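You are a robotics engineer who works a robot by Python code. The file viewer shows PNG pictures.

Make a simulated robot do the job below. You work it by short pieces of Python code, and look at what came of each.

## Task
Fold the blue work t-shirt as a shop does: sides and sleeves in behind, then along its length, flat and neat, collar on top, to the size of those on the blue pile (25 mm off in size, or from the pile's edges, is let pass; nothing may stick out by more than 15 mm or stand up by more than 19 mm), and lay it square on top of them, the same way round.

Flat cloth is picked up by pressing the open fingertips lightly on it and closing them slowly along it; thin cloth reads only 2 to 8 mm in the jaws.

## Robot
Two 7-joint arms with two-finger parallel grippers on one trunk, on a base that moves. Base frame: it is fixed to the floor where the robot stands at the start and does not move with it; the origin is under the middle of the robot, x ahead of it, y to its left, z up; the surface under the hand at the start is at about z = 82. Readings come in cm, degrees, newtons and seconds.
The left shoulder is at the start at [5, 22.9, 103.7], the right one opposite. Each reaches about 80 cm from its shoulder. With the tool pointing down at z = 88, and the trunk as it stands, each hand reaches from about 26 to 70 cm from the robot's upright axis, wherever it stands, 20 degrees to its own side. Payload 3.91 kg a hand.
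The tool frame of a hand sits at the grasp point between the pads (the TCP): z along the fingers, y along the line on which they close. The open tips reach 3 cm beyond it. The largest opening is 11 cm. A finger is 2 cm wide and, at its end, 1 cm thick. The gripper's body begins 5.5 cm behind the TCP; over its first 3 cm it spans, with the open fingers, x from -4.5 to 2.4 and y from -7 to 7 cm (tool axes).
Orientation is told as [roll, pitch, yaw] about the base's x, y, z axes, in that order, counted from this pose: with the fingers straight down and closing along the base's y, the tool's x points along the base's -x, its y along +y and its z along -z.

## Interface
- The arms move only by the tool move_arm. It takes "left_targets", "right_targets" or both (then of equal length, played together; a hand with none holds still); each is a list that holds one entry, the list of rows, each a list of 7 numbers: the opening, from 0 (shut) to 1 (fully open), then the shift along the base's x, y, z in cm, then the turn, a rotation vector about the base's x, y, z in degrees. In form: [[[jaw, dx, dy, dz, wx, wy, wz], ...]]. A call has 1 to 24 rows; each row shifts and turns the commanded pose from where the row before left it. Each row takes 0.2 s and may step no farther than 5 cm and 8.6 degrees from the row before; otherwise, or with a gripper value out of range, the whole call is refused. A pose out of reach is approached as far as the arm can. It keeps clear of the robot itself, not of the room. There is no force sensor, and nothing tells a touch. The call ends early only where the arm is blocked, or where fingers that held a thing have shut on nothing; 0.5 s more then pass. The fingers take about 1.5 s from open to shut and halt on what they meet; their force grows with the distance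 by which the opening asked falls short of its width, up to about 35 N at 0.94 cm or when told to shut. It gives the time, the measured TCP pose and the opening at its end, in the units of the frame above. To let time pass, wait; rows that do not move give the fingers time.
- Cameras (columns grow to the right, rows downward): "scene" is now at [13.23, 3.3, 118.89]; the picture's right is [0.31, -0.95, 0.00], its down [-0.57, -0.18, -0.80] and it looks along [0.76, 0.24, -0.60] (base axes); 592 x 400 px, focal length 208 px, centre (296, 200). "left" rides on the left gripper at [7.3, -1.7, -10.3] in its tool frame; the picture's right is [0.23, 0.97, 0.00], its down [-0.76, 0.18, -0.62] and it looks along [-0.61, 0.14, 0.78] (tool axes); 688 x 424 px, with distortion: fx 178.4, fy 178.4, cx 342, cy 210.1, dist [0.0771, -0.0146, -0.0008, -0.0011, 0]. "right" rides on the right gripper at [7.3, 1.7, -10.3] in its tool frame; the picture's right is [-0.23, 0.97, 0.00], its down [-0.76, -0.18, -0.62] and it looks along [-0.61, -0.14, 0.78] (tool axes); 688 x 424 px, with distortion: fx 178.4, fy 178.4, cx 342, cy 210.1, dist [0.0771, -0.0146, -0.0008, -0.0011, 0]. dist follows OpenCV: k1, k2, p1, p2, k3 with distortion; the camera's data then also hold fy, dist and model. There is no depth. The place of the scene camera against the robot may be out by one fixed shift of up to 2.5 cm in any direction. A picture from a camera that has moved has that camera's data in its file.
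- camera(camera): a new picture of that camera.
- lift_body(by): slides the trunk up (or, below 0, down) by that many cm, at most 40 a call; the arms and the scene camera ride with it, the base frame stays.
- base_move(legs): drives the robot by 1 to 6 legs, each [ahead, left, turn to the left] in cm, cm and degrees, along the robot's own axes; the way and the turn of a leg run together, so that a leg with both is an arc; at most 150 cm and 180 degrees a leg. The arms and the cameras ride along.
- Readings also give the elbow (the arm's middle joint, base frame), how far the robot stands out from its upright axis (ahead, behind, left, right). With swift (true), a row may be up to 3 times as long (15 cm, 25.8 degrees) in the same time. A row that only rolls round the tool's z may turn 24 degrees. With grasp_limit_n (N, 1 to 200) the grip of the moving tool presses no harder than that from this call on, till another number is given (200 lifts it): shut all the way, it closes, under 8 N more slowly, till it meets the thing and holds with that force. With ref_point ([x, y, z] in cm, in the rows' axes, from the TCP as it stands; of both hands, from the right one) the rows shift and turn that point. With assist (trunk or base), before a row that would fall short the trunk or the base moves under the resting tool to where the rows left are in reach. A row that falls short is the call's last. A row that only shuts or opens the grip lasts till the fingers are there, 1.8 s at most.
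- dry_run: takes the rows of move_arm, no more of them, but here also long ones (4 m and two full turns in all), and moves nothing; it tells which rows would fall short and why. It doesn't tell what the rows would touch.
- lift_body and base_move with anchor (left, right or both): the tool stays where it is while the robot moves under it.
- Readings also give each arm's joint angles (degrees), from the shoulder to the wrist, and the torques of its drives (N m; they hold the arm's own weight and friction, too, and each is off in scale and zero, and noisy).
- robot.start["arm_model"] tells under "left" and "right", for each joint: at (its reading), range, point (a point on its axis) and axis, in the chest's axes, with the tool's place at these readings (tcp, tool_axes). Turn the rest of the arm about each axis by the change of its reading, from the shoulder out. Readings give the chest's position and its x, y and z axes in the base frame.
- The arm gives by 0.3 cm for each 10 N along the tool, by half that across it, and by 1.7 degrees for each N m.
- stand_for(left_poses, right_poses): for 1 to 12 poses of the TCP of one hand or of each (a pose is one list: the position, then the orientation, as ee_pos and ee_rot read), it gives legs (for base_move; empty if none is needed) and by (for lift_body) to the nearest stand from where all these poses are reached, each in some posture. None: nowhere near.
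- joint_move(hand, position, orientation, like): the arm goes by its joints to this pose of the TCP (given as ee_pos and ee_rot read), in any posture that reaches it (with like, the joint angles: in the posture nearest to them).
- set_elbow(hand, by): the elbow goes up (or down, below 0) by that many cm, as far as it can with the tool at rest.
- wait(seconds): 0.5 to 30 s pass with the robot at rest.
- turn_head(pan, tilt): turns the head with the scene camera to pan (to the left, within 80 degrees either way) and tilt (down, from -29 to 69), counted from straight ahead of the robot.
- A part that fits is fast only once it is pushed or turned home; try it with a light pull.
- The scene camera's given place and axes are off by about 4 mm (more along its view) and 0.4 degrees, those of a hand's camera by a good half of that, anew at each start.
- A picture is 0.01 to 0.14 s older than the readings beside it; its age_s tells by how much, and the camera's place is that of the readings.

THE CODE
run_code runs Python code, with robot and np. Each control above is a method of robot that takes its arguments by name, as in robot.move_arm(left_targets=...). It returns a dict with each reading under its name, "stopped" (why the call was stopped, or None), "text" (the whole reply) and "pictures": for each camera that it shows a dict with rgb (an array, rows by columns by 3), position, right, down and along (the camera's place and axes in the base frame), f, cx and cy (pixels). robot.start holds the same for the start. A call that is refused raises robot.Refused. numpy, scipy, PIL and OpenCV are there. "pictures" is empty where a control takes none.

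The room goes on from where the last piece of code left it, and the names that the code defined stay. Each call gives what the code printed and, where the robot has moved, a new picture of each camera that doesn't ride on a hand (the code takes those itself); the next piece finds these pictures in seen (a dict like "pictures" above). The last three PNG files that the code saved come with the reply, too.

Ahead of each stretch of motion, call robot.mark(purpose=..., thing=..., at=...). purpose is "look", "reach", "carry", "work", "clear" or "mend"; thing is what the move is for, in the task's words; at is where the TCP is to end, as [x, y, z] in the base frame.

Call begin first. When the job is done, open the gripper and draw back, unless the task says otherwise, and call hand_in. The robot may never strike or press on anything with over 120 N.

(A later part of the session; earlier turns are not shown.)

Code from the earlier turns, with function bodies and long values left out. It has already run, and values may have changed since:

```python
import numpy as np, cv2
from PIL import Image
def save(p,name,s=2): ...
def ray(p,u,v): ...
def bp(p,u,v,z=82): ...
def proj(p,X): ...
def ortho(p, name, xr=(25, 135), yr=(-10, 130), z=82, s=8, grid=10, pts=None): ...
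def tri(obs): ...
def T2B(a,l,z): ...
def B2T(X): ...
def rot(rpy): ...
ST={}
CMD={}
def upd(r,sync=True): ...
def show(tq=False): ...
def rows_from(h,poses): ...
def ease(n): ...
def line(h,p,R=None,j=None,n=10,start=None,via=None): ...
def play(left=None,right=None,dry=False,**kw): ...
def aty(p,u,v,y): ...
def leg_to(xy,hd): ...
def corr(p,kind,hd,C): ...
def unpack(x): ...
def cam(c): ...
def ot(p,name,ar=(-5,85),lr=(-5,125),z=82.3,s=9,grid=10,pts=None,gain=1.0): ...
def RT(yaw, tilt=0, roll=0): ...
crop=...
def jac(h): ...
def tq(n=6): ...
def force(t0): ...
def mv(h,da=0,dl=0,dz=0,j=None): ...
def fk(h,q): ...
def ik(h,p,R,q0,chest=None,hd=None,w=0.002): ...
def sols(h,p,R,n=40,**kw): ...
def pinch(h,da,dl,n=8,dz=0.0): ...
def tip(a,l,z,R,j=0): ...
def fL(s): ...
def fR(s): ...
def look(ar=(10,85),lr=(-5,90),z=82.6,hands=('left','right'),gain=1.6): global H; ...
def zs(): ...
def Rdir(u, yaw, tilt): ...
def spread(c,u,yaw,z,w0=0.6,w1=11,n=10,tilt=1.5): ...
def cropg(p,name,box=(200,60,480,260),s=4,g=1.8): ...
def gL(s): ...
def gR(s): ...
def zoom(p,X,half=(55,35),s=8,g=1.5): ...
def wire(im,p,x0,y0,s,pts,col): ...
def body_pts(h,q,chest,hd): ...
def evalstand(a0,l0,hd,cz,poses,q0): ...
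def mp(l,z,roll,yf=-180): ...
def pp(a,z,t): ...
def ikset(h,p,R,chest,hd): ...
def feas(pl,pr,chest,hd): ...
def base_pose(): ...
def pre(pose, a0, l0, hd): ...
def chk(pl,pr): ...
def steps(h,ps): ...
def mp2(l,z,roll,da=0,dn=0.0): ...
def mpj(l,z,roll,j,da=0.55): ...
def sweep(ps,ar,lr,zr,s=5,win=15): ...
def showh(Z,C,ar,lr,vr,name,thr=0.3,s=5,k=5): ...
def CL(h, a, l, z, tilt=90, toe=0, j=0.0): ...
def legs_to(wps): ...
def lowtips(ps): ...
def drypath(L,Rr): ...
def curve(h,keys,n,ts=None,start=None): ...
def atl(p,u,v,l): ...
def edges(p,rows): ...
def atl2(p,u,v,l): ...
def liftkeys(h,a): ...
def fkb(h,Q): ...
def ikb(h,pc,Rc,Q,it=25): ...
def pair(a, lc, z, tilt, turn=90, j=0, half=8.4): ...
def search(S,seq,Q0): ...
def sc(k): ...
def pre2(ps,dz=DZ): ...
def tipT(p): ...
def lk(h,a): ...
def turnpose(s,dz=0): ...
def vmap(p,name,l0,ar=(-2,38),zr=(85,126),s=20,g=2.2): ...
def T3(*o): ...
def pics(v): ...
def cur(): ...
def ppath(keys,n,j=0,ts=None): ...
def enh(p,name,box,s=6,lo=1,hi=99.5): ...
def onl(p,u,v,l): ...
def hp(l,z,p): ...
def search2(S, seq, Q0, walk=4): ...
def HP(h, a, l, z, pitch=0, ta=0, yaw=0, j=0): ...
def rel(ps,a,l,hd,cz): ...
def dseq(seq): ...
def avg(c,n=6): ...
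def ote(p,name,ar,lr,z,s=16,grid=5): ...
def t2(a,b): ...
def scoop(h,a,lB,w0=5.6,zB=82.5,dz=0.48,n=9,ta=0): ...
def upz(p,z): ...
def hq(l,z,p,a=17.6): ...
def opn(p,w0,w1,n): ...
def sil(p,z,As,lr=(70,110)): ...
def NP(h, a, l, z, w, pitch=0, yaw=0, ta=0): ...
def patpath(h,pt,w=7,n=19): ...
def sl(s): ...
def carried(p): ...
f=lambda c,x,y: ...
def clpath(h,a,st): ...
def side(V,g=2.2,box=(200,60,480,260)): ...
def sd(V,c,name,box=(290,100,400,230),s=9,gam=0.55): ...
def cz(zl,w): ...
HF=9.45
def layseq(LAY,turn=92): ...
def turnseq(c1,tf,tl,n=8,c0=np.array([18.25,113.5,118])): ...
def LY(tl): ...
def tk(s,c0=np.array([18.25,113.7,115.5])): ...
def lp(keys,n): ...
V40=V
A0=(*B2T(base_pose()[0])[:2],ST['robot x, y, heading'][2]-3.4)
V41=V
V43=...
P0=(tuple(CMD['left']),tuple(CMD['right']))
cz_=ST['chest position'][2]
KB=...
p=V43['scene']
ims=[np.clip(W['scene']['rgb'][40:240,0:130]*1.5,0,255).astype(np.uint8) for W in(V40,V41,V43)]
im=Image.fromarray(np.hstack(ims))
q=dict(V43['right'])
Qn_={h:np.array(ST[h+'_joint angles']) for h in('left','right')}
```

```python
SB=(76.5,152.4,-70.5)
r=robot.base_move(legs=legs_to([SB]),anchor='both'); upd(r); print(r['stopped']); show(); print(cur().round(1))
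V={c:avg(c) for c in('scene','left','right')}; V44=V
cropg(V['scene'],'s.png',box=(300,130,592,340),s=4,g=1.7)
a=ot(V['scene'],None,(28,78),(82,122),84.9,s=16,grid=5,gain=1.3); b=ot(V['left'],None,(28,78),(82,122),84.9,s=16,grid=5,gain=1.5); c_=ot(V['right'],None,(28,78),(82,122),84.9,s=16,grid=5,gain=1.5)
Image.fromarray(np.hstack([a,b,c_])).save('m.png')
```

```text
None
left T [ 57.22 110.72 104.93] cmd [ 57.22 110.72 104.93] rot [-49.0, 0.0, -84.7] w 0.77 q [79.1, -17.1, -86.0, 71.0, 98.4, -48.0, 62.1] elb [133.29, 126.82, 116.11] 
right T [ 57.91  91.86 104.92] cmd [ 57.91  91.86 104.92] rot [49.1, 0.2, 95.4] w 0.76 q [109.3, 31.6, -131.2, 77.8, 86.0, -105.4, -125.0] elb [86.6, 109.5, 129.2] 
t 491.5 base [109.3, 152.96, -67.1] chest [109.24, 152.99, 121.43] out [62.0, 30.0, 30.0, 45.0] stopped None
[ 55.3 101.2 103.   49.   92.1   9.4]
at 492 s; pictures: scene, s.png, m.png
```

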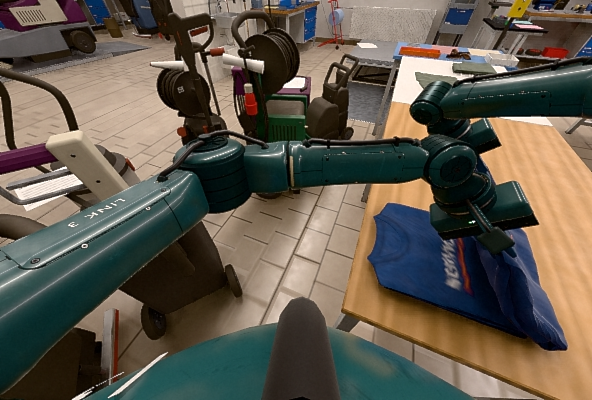

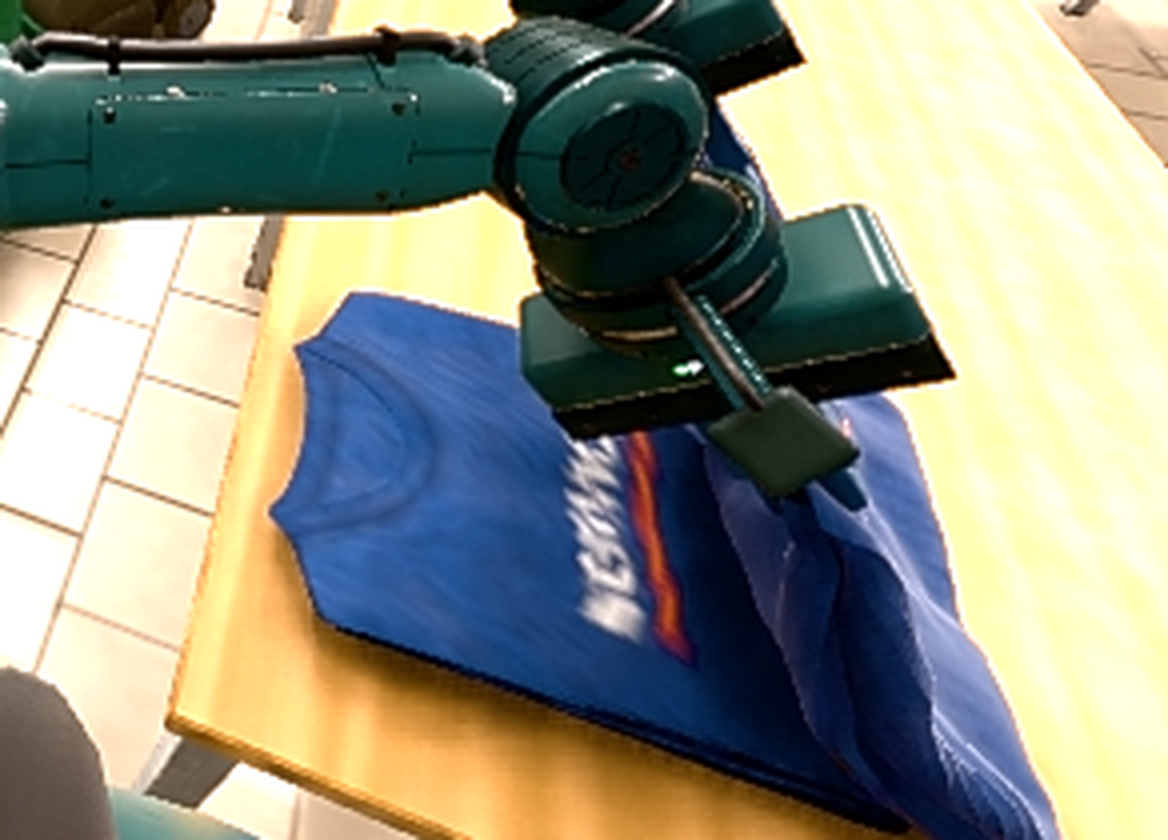

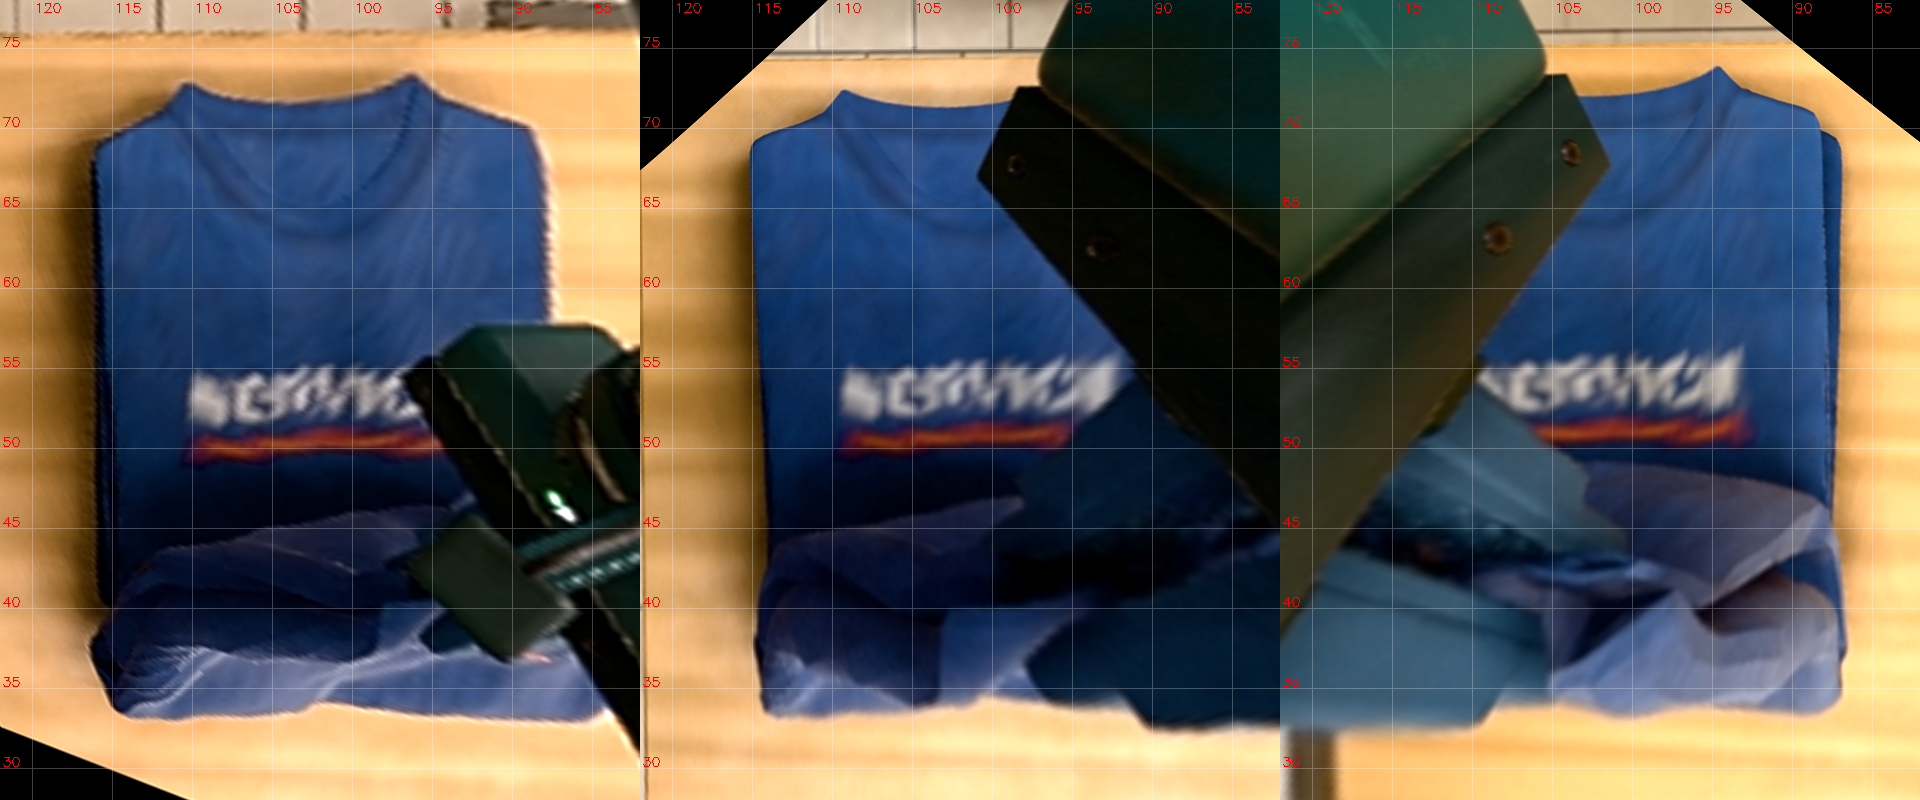

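```python
L,Rr=ppath([(59.3,101.5,101.8,51,92,HF)],8); t=drypath(L,Rr); print(t)
def three(V,z=84.9,ar=(28,78),lr=(82,122),s=16,g=1.5):
    Image.fromarray(np.hstack([ot(V[c],None,ar,lr,z,s=s,grid=5,gain=g) for c in('scene','left','right')])).save('m.png')
if t.startswith('every'):
    r=play(L,Rr); show(); print(cur().round(1))
    V={c:avg(c) for c in('scene','left','right')}; V45=V
    cropg(V['scene'],'s.png',box=(330,150,592,370),s=4,g=1.7); three(V)
    X,e=tri([(V43['scene'],28,110),(V44['scene'],82,131)]); print('handle',B2T(X).round(0),e)
```

```text
every row is in reach
left T [ 61.34 110.95 103.69] cmd [ 61.3  111.03 103.69] rot [-51.0, 0.2, -84.8] w 0.77 q [76.1, -8.9, -85.6, 78.7, 98.1, -46.9, 60.3] elb [137.57, 127.59, 114.31] 
right T [ 61.94  92.1  103.58] cmd [ 61.96  92.14 103.69] rot [51.0, -0.1, 95.6] w 0.76 q [105.2, 24.9, -129.4, 72.8, 87.1, -107.4, -123.1] elb [90.5, 108.99, 127.81] 
t 493.7 base [109.31, 152.96, -67.1] chest [109.25, 152.97, 121.43] out [64.0, 30.0, 30.0, 42.0] stopped None
[ 59.3 101.5 101.8  51.   92.    9.4]
handle [137. 121. 111.] [0.08, 0.08]
at 494 s; pictures: scene, s.png, m.png
```

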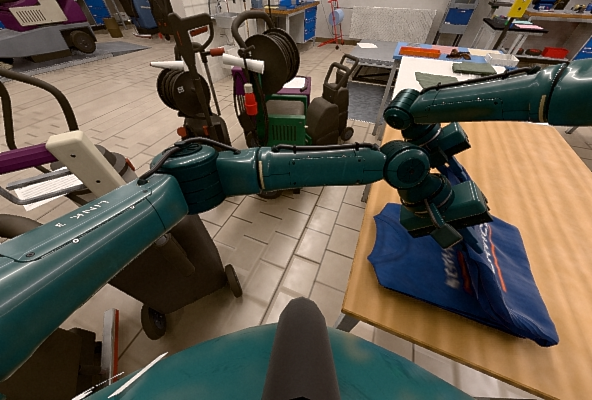

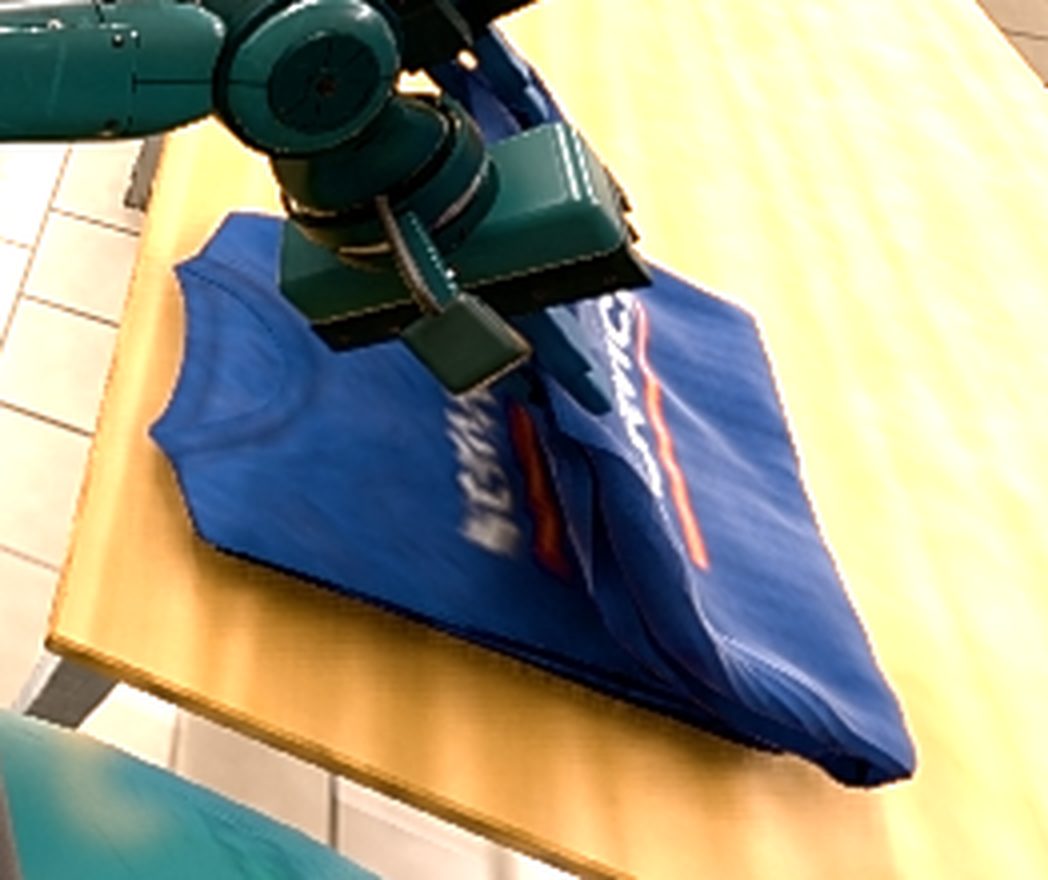

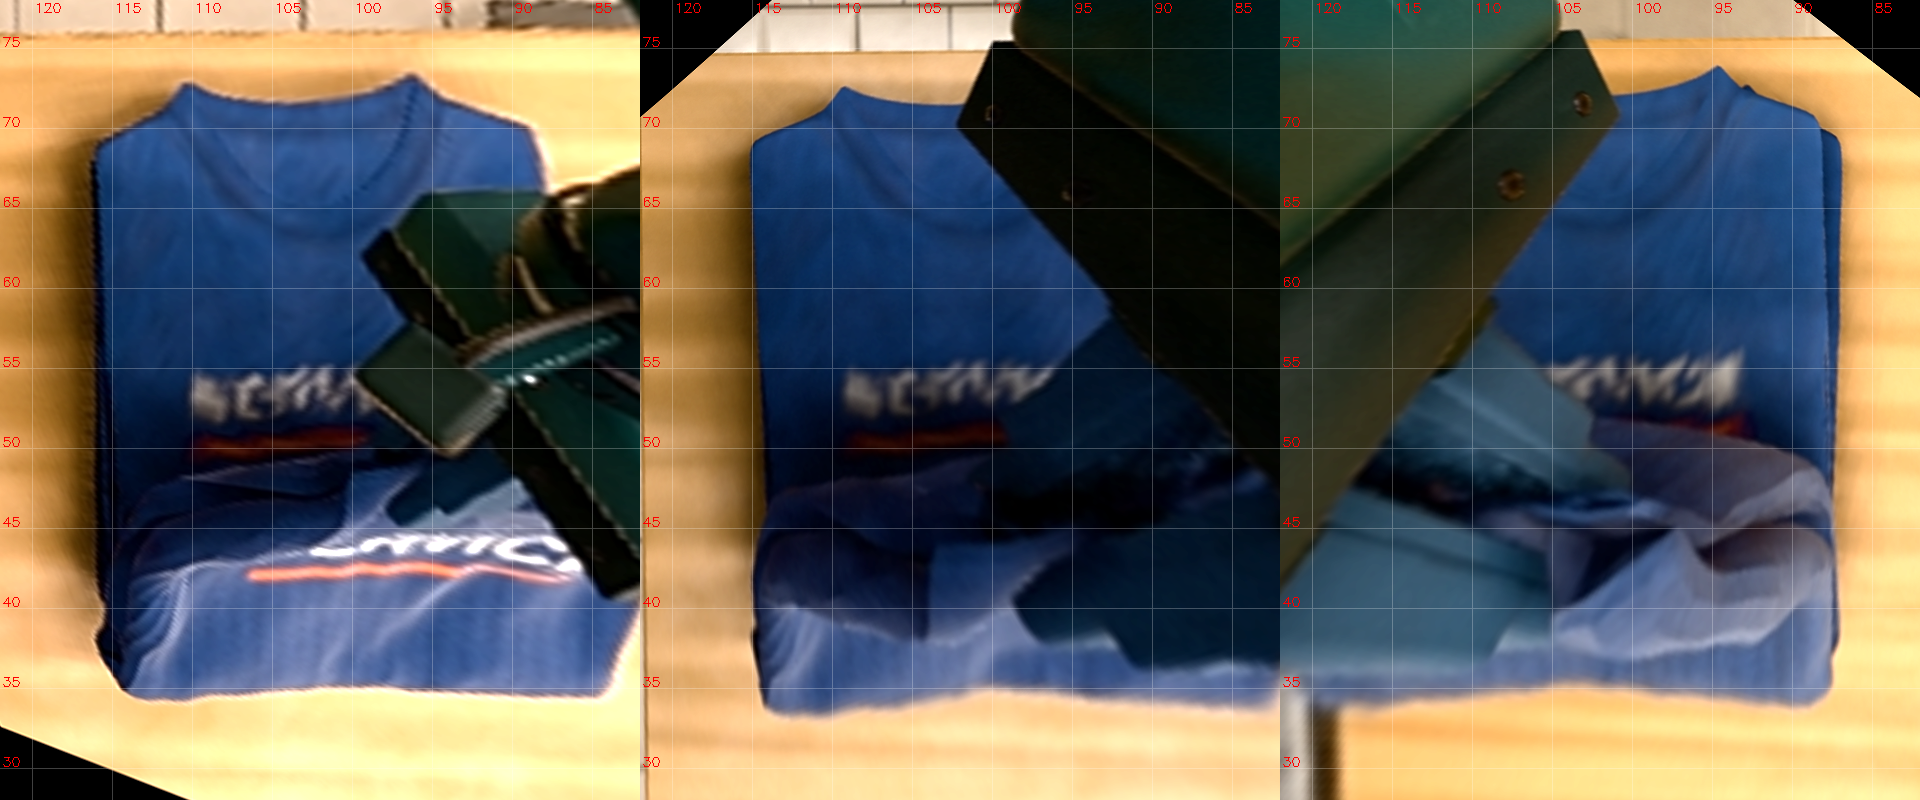

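```python
L,Rr=ppath([(62.3,101.6,97.3,53,92,HF),(64.3,101.75,92.5,55,92,HF),(65.6,101.8,89,57,92,HF),(66.2,101.85,87.6,57.5,92,HF)],16,ts=[0,.33,.63,.87,1]); t=drypath(L,Rr); print(t)
if t.startswith('every'):
    r=play(L,Rr); show(); print(cur().round(1))
    V={c:avg(c) for c in('scene','left','right')}; V46=V
    three(V,z=86.5)
    for c in('left','right'):
        q=dict(V[c]); q['rgb']=np.clip(q['rgb'][::-1,::-1]*1.7,0,255); save(q,c[0]+'.png')
```

```text
every row is in reach
left T [ 68.37 111.34  89.16] cmd [ 68.4  111.38  89.21] rot [-57.5, 0.0, -84.6] w 0.77 q [55.2, 2.7, -86.0, 75.6, 101.7, -41.0, 32.1] elb [141.8, 133.59, 103.91] 
right T [69.07 92.43 89.24] cmd [69.06 92.49 89.21] rot [57.2, 0.0, 95.4] w 0.77 q [80.2, 2.9, -131.2, 38.3, 83.8, -103.5, -125.3] elb [102.0, 111.41, 114.91] 
t 497.5 base [109.31, 152.96, -67.1] chest [109.25, 152.99, 121.45] out [66.0, 30.0, 30.0, 30.0] stopped None
[ 66.2 101.9  87.6  57.5  92.    9.4]
at 498 s; pictures: scene, m.png, l.png, r.png
```

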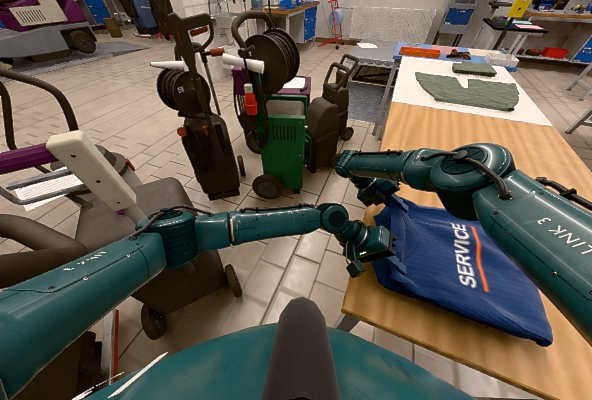

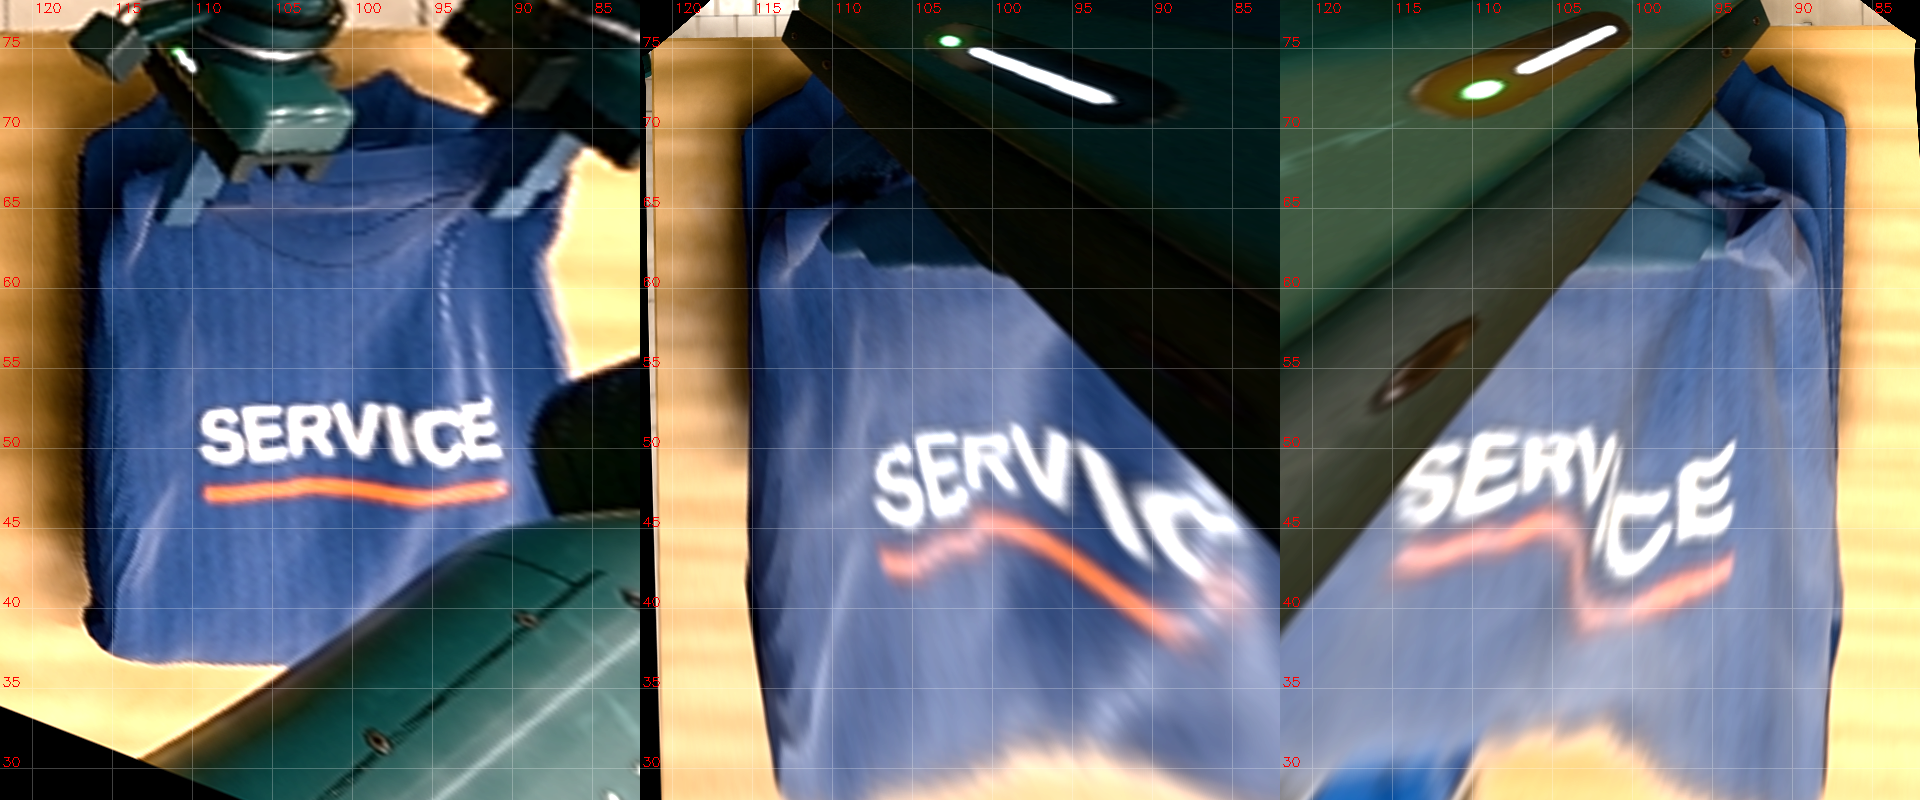

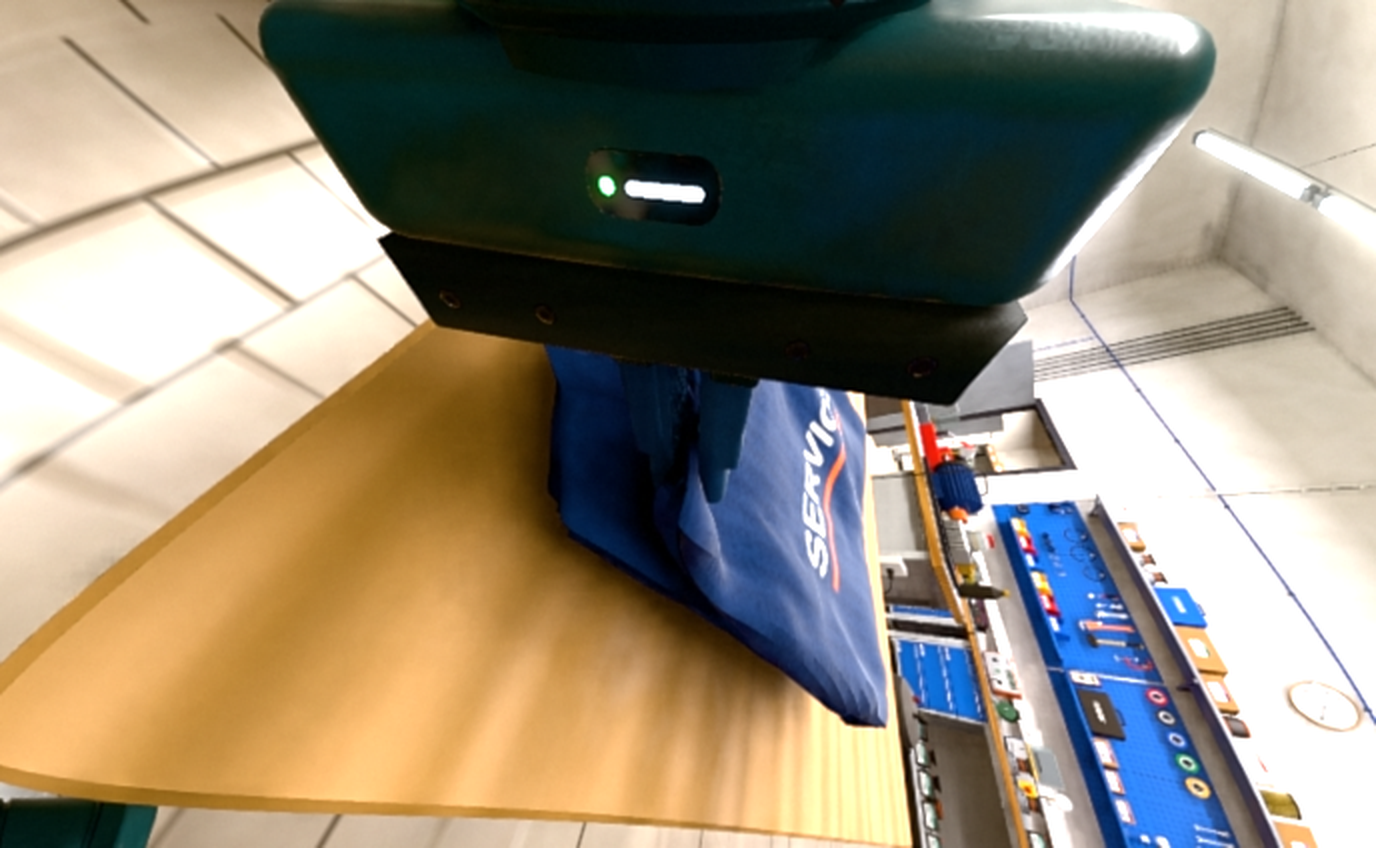

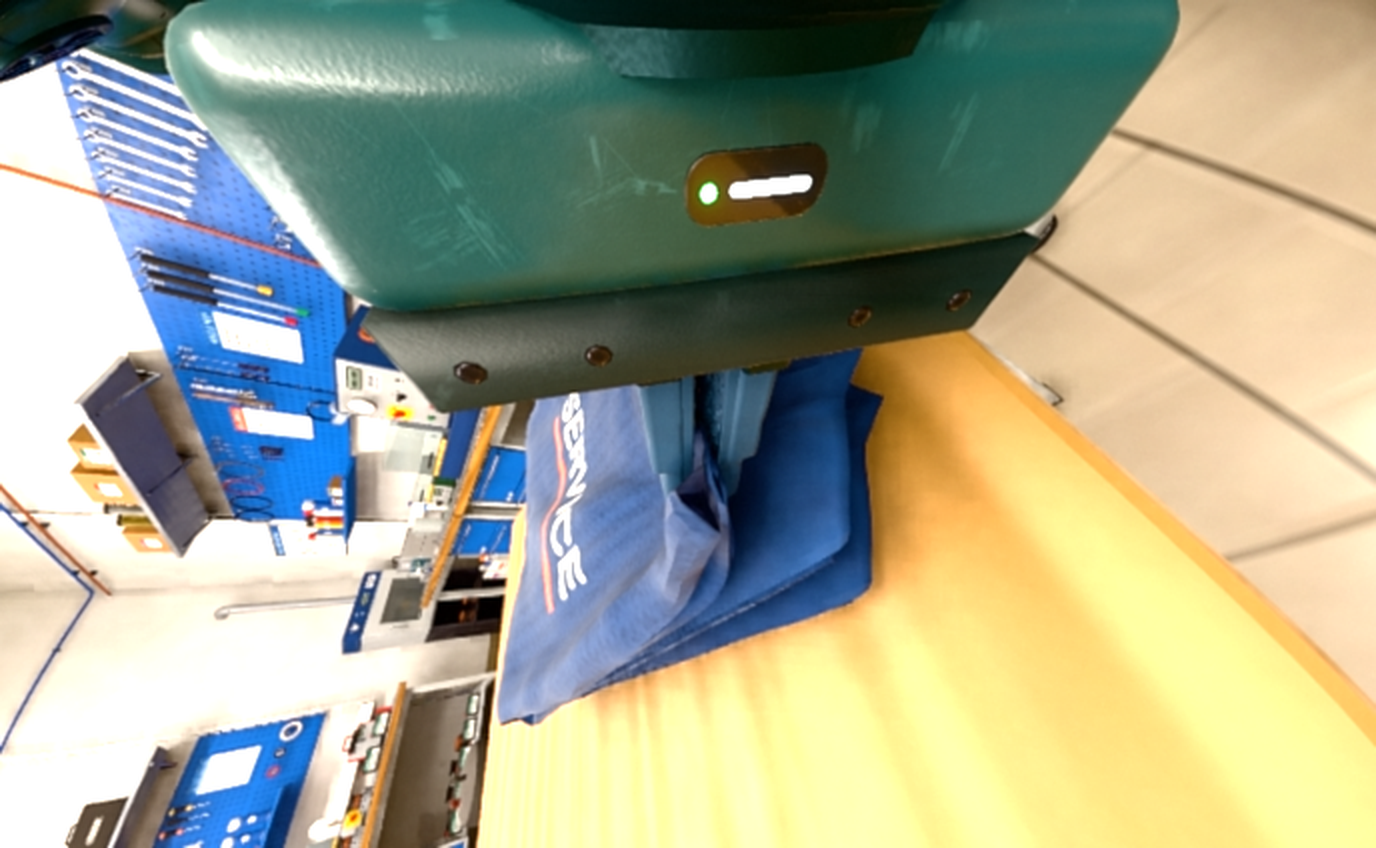

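```python
L,Rr=ppath([(67.3,101.9,87.3,58,92,HF)],4); t=drypath(L,Rr); print(t)
if t.startswith('every'):
    r=play(L,Rr); show(); print(cur().round(1))
    V={c:avg(c) for c in('scene','left','right')}; V47=V
    a=ot(V['scene'],None,(28,78),(82,122),87.3,s=16,grid=5,gain=1.5); b=ot(V41['scene'],None,(28,78),(82,122),85.2,s=16,grid=5,gain=1.5); c_=ot(V45['scene'],None,(28,78),(82,122),85.2,s=16,grid=5,gain=1.5)
    Image.fromarray(np.hstack([a,b,c_])).save('m.png')
    cropg(V['scene'],'s.png',box=(330,170,592,370),s=5,g=1.7)
```

```text
every row is in reach
left T [ 69.5  111.37  88.87] cmd [ 69.51 111.43  88.89] rot [-57.8, -0.2, -84.6] w 0.77 q [54.4, 4.4, -85.2, 76.4, 102.3, -41.5, 30.3] elb [142.6, 134.2, 103.51] 
right T [70.14 92.48 88.9 ] cmd [70.17 92.54 88.89] rot [57.9, -0.2, 95.3] w 0.77 q [77.9, -0.5, -131.3, 31.8, 83.3, -104.2, -128.1] elb [103.49, 112.5, 113.69] 
t 502.3 base [109.31, 152.96, -67.1] chest [109.24, 152.99, 121.45] out [66.0, 30.0, 30.0, 30.0] stopped None
[ 67.3 101.9  87.3  58.   92.    9.5]
at 503 s; pictures: scene, m.png, s.png
```

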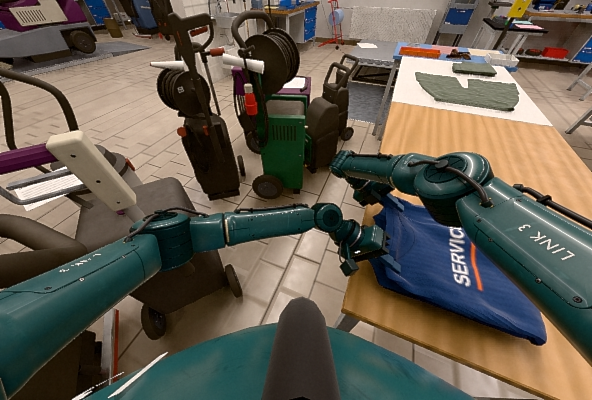

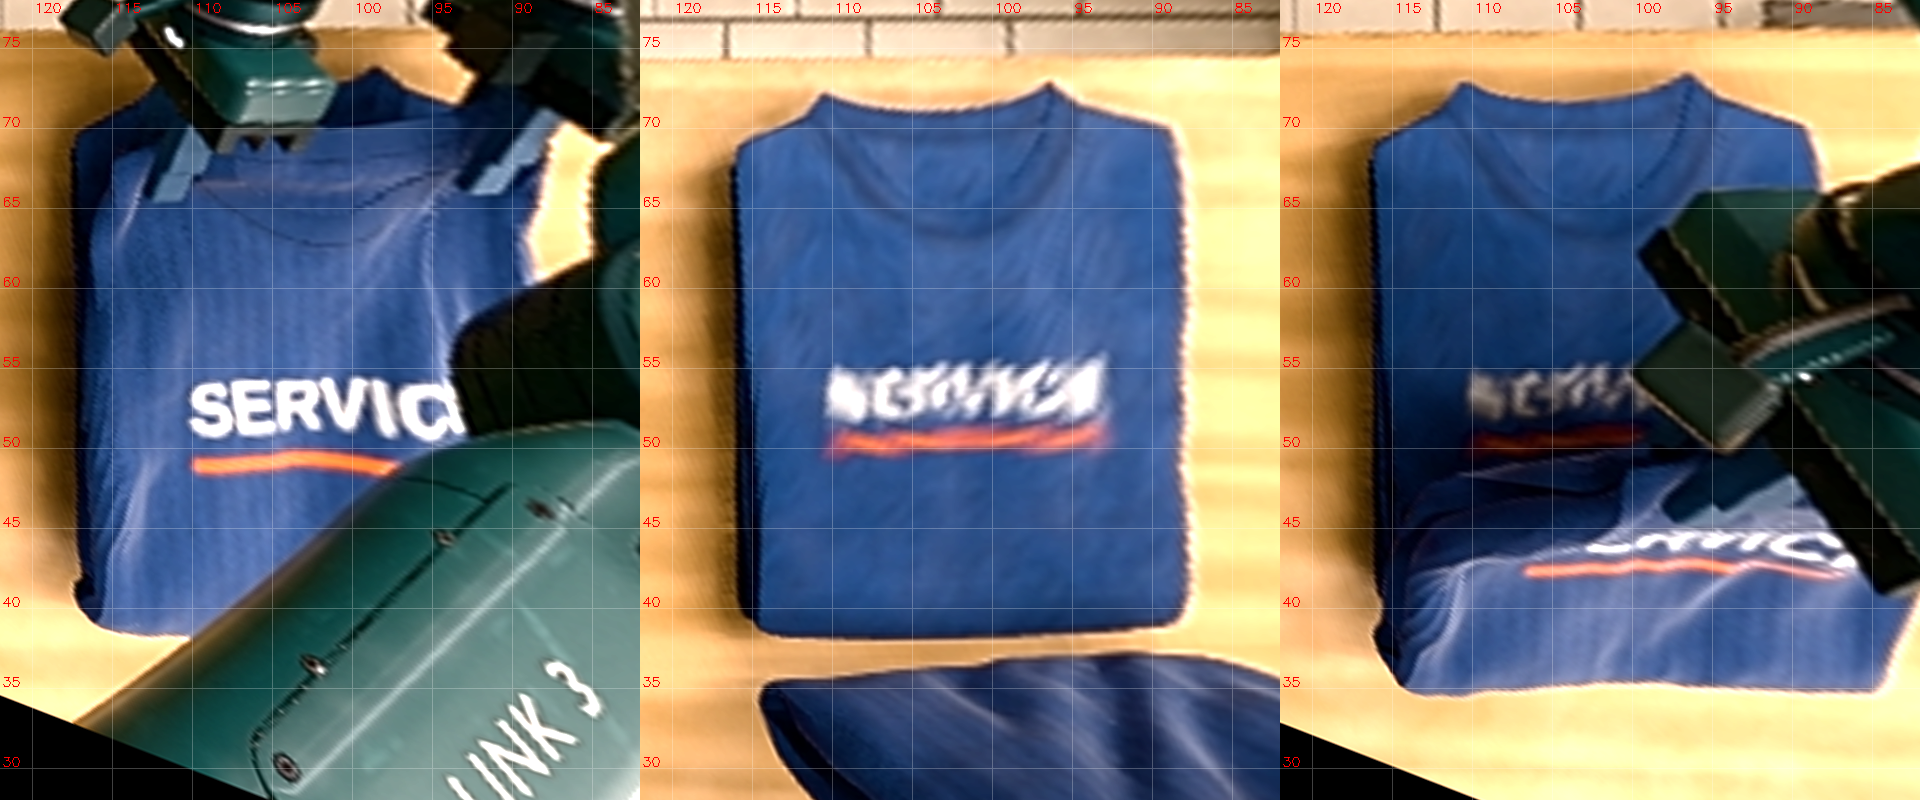

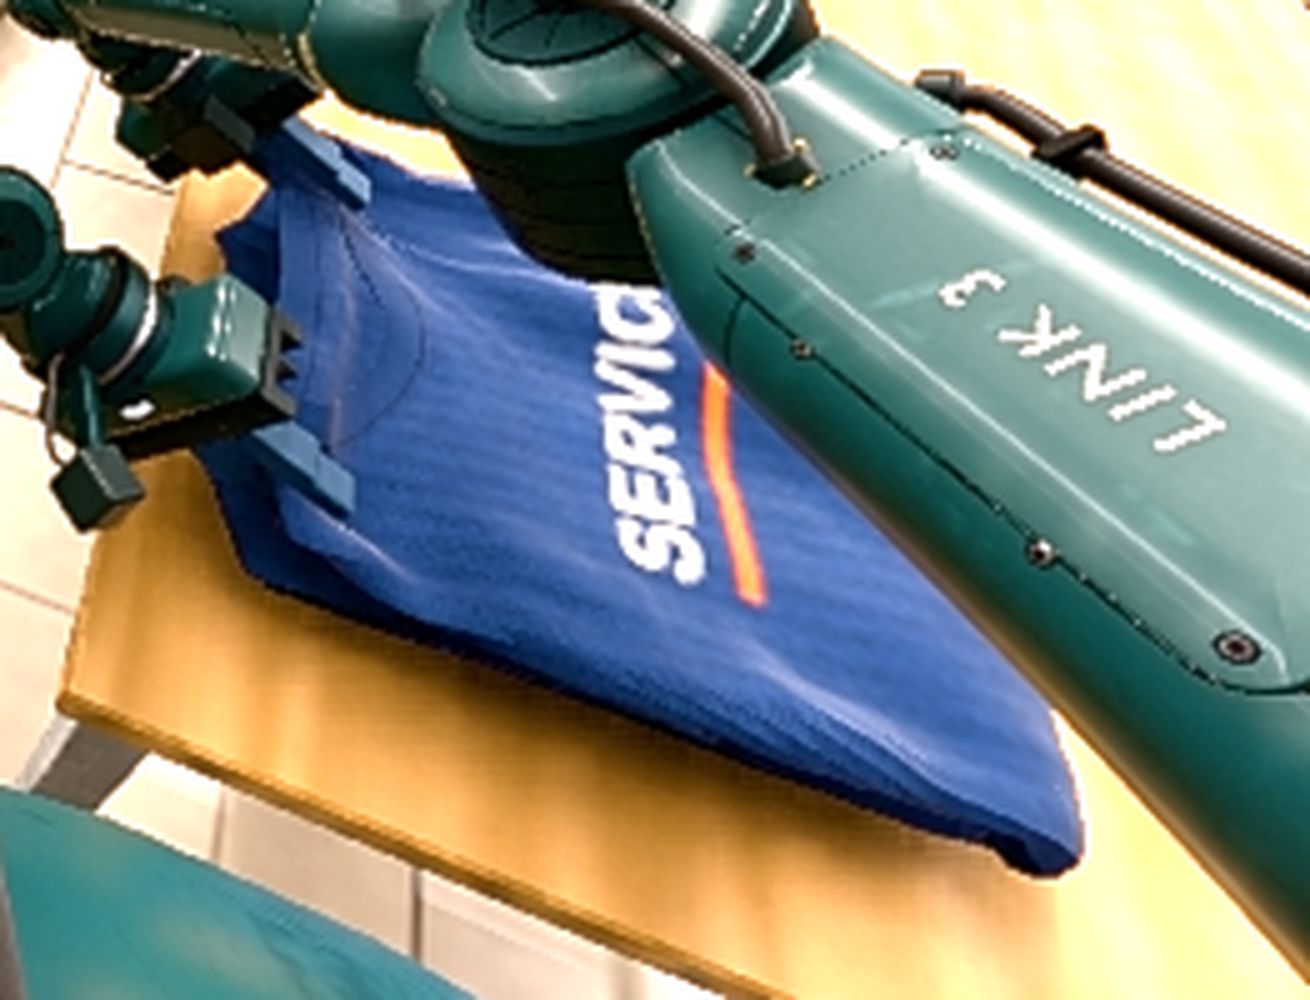

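```python
W=3.0
L1=opn(CMD['left'],0.75,W,4); R1=opn(CMD['right'],0.75,W,4)
def wd(h,st,keys,n):
    t0=tipT(st); out=[]
    for da,dz,tl in keys:
        R=pair(0,0,0,tl,92,0,HF)[0 if h=='left' else 1][1]; out.append(tip(t0[0]+da,t0[1]+da*0.035,t0[2]+dz,R,W/11))
    return curve(h,out,n,start=st)
for keys in([(2.5,0.1,57),(5.2,0.6,55),(7.2,2.5,51),(7.5,7,45)],[(2.5,0.2,55),(5,0.8,51),(6.8,2.8,46),(7,7,40)]):
    L=L1+wd('left',L1[-1],keys,16); Rr=R1+wd('right',R1[-1],keys,16)
    print(drypath(L,Rr)[:400])
```

```text
every row is in reach
every row is in reach
at 506 s; pictures: scene
```

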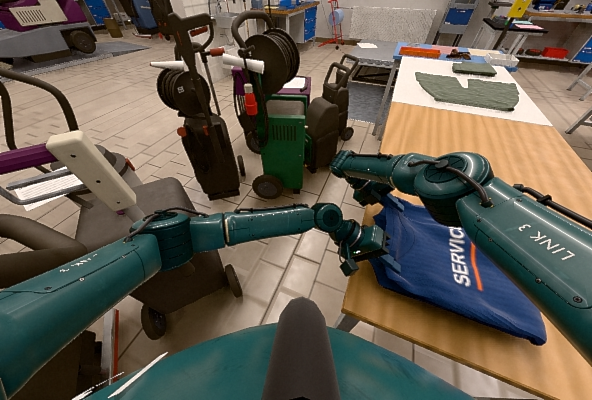

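```python
keys=[(2.5,0.1,57),(5.0,0.4,55),(7.0,1.2,52)]
L=L1+wd('left',L1[-1],keys,14); Rr=R1+wd('right',R1[-1],keys,14)
t=drypath(L,Rr); print(t[:300])
if t.startswith('every'):
    robot.mark(purpose='clear',thing='blue work t-shirt: let go on the pile',at=[float(x) for x in L[-1][0]])
    r=play(L,Rr); show(); print(cur().round(1))
    V={c:avg(c) for c in('scene','left','right')}; V48=V
    cropg(V['scene'],'s.png',box=(310,170,572,370),s=5,g=1.7)
    for c in('left','right'):
        q=dict(V[c]); q['rgb']=np.clip(q['rgb'][::-1,::-1]*1.8,0,255); crop(q,c[0]+'.png',(200,150,500,400),4)
```

```text
every row is in reach
left T [ 75.8  111.63  91.26] cmd [ 75.74 111.65  91.3 ] rot [-52.2, 0.0, -84.4] w 2.97 q [61.4, 13.8, -87.2, 85.9, 102.1, -44.8, 36.7] elb [147.79, 134.7, 106.91] 
right T [76.39 92.74 91.23] cmd [76.4  92.76 91.3 ] rot [52.2, -0.2, 95.3] w 2.99 q [75.3, -11.8, -127.4, 12.4, 82.8, -105.4, -137.1] elb [108.7, 116.1, 112.69] 
t 513.1 base [109.31, 152.96, -67.1] chest [109.27, 152.99, 121.45] out [68.0, 30.0, 34.0, 30.0] stopped None
[ 73.7 102.1  89.5  52.   92.    9.5]
at 513 s; pictures: scene, s.png, l.png, r.png
```

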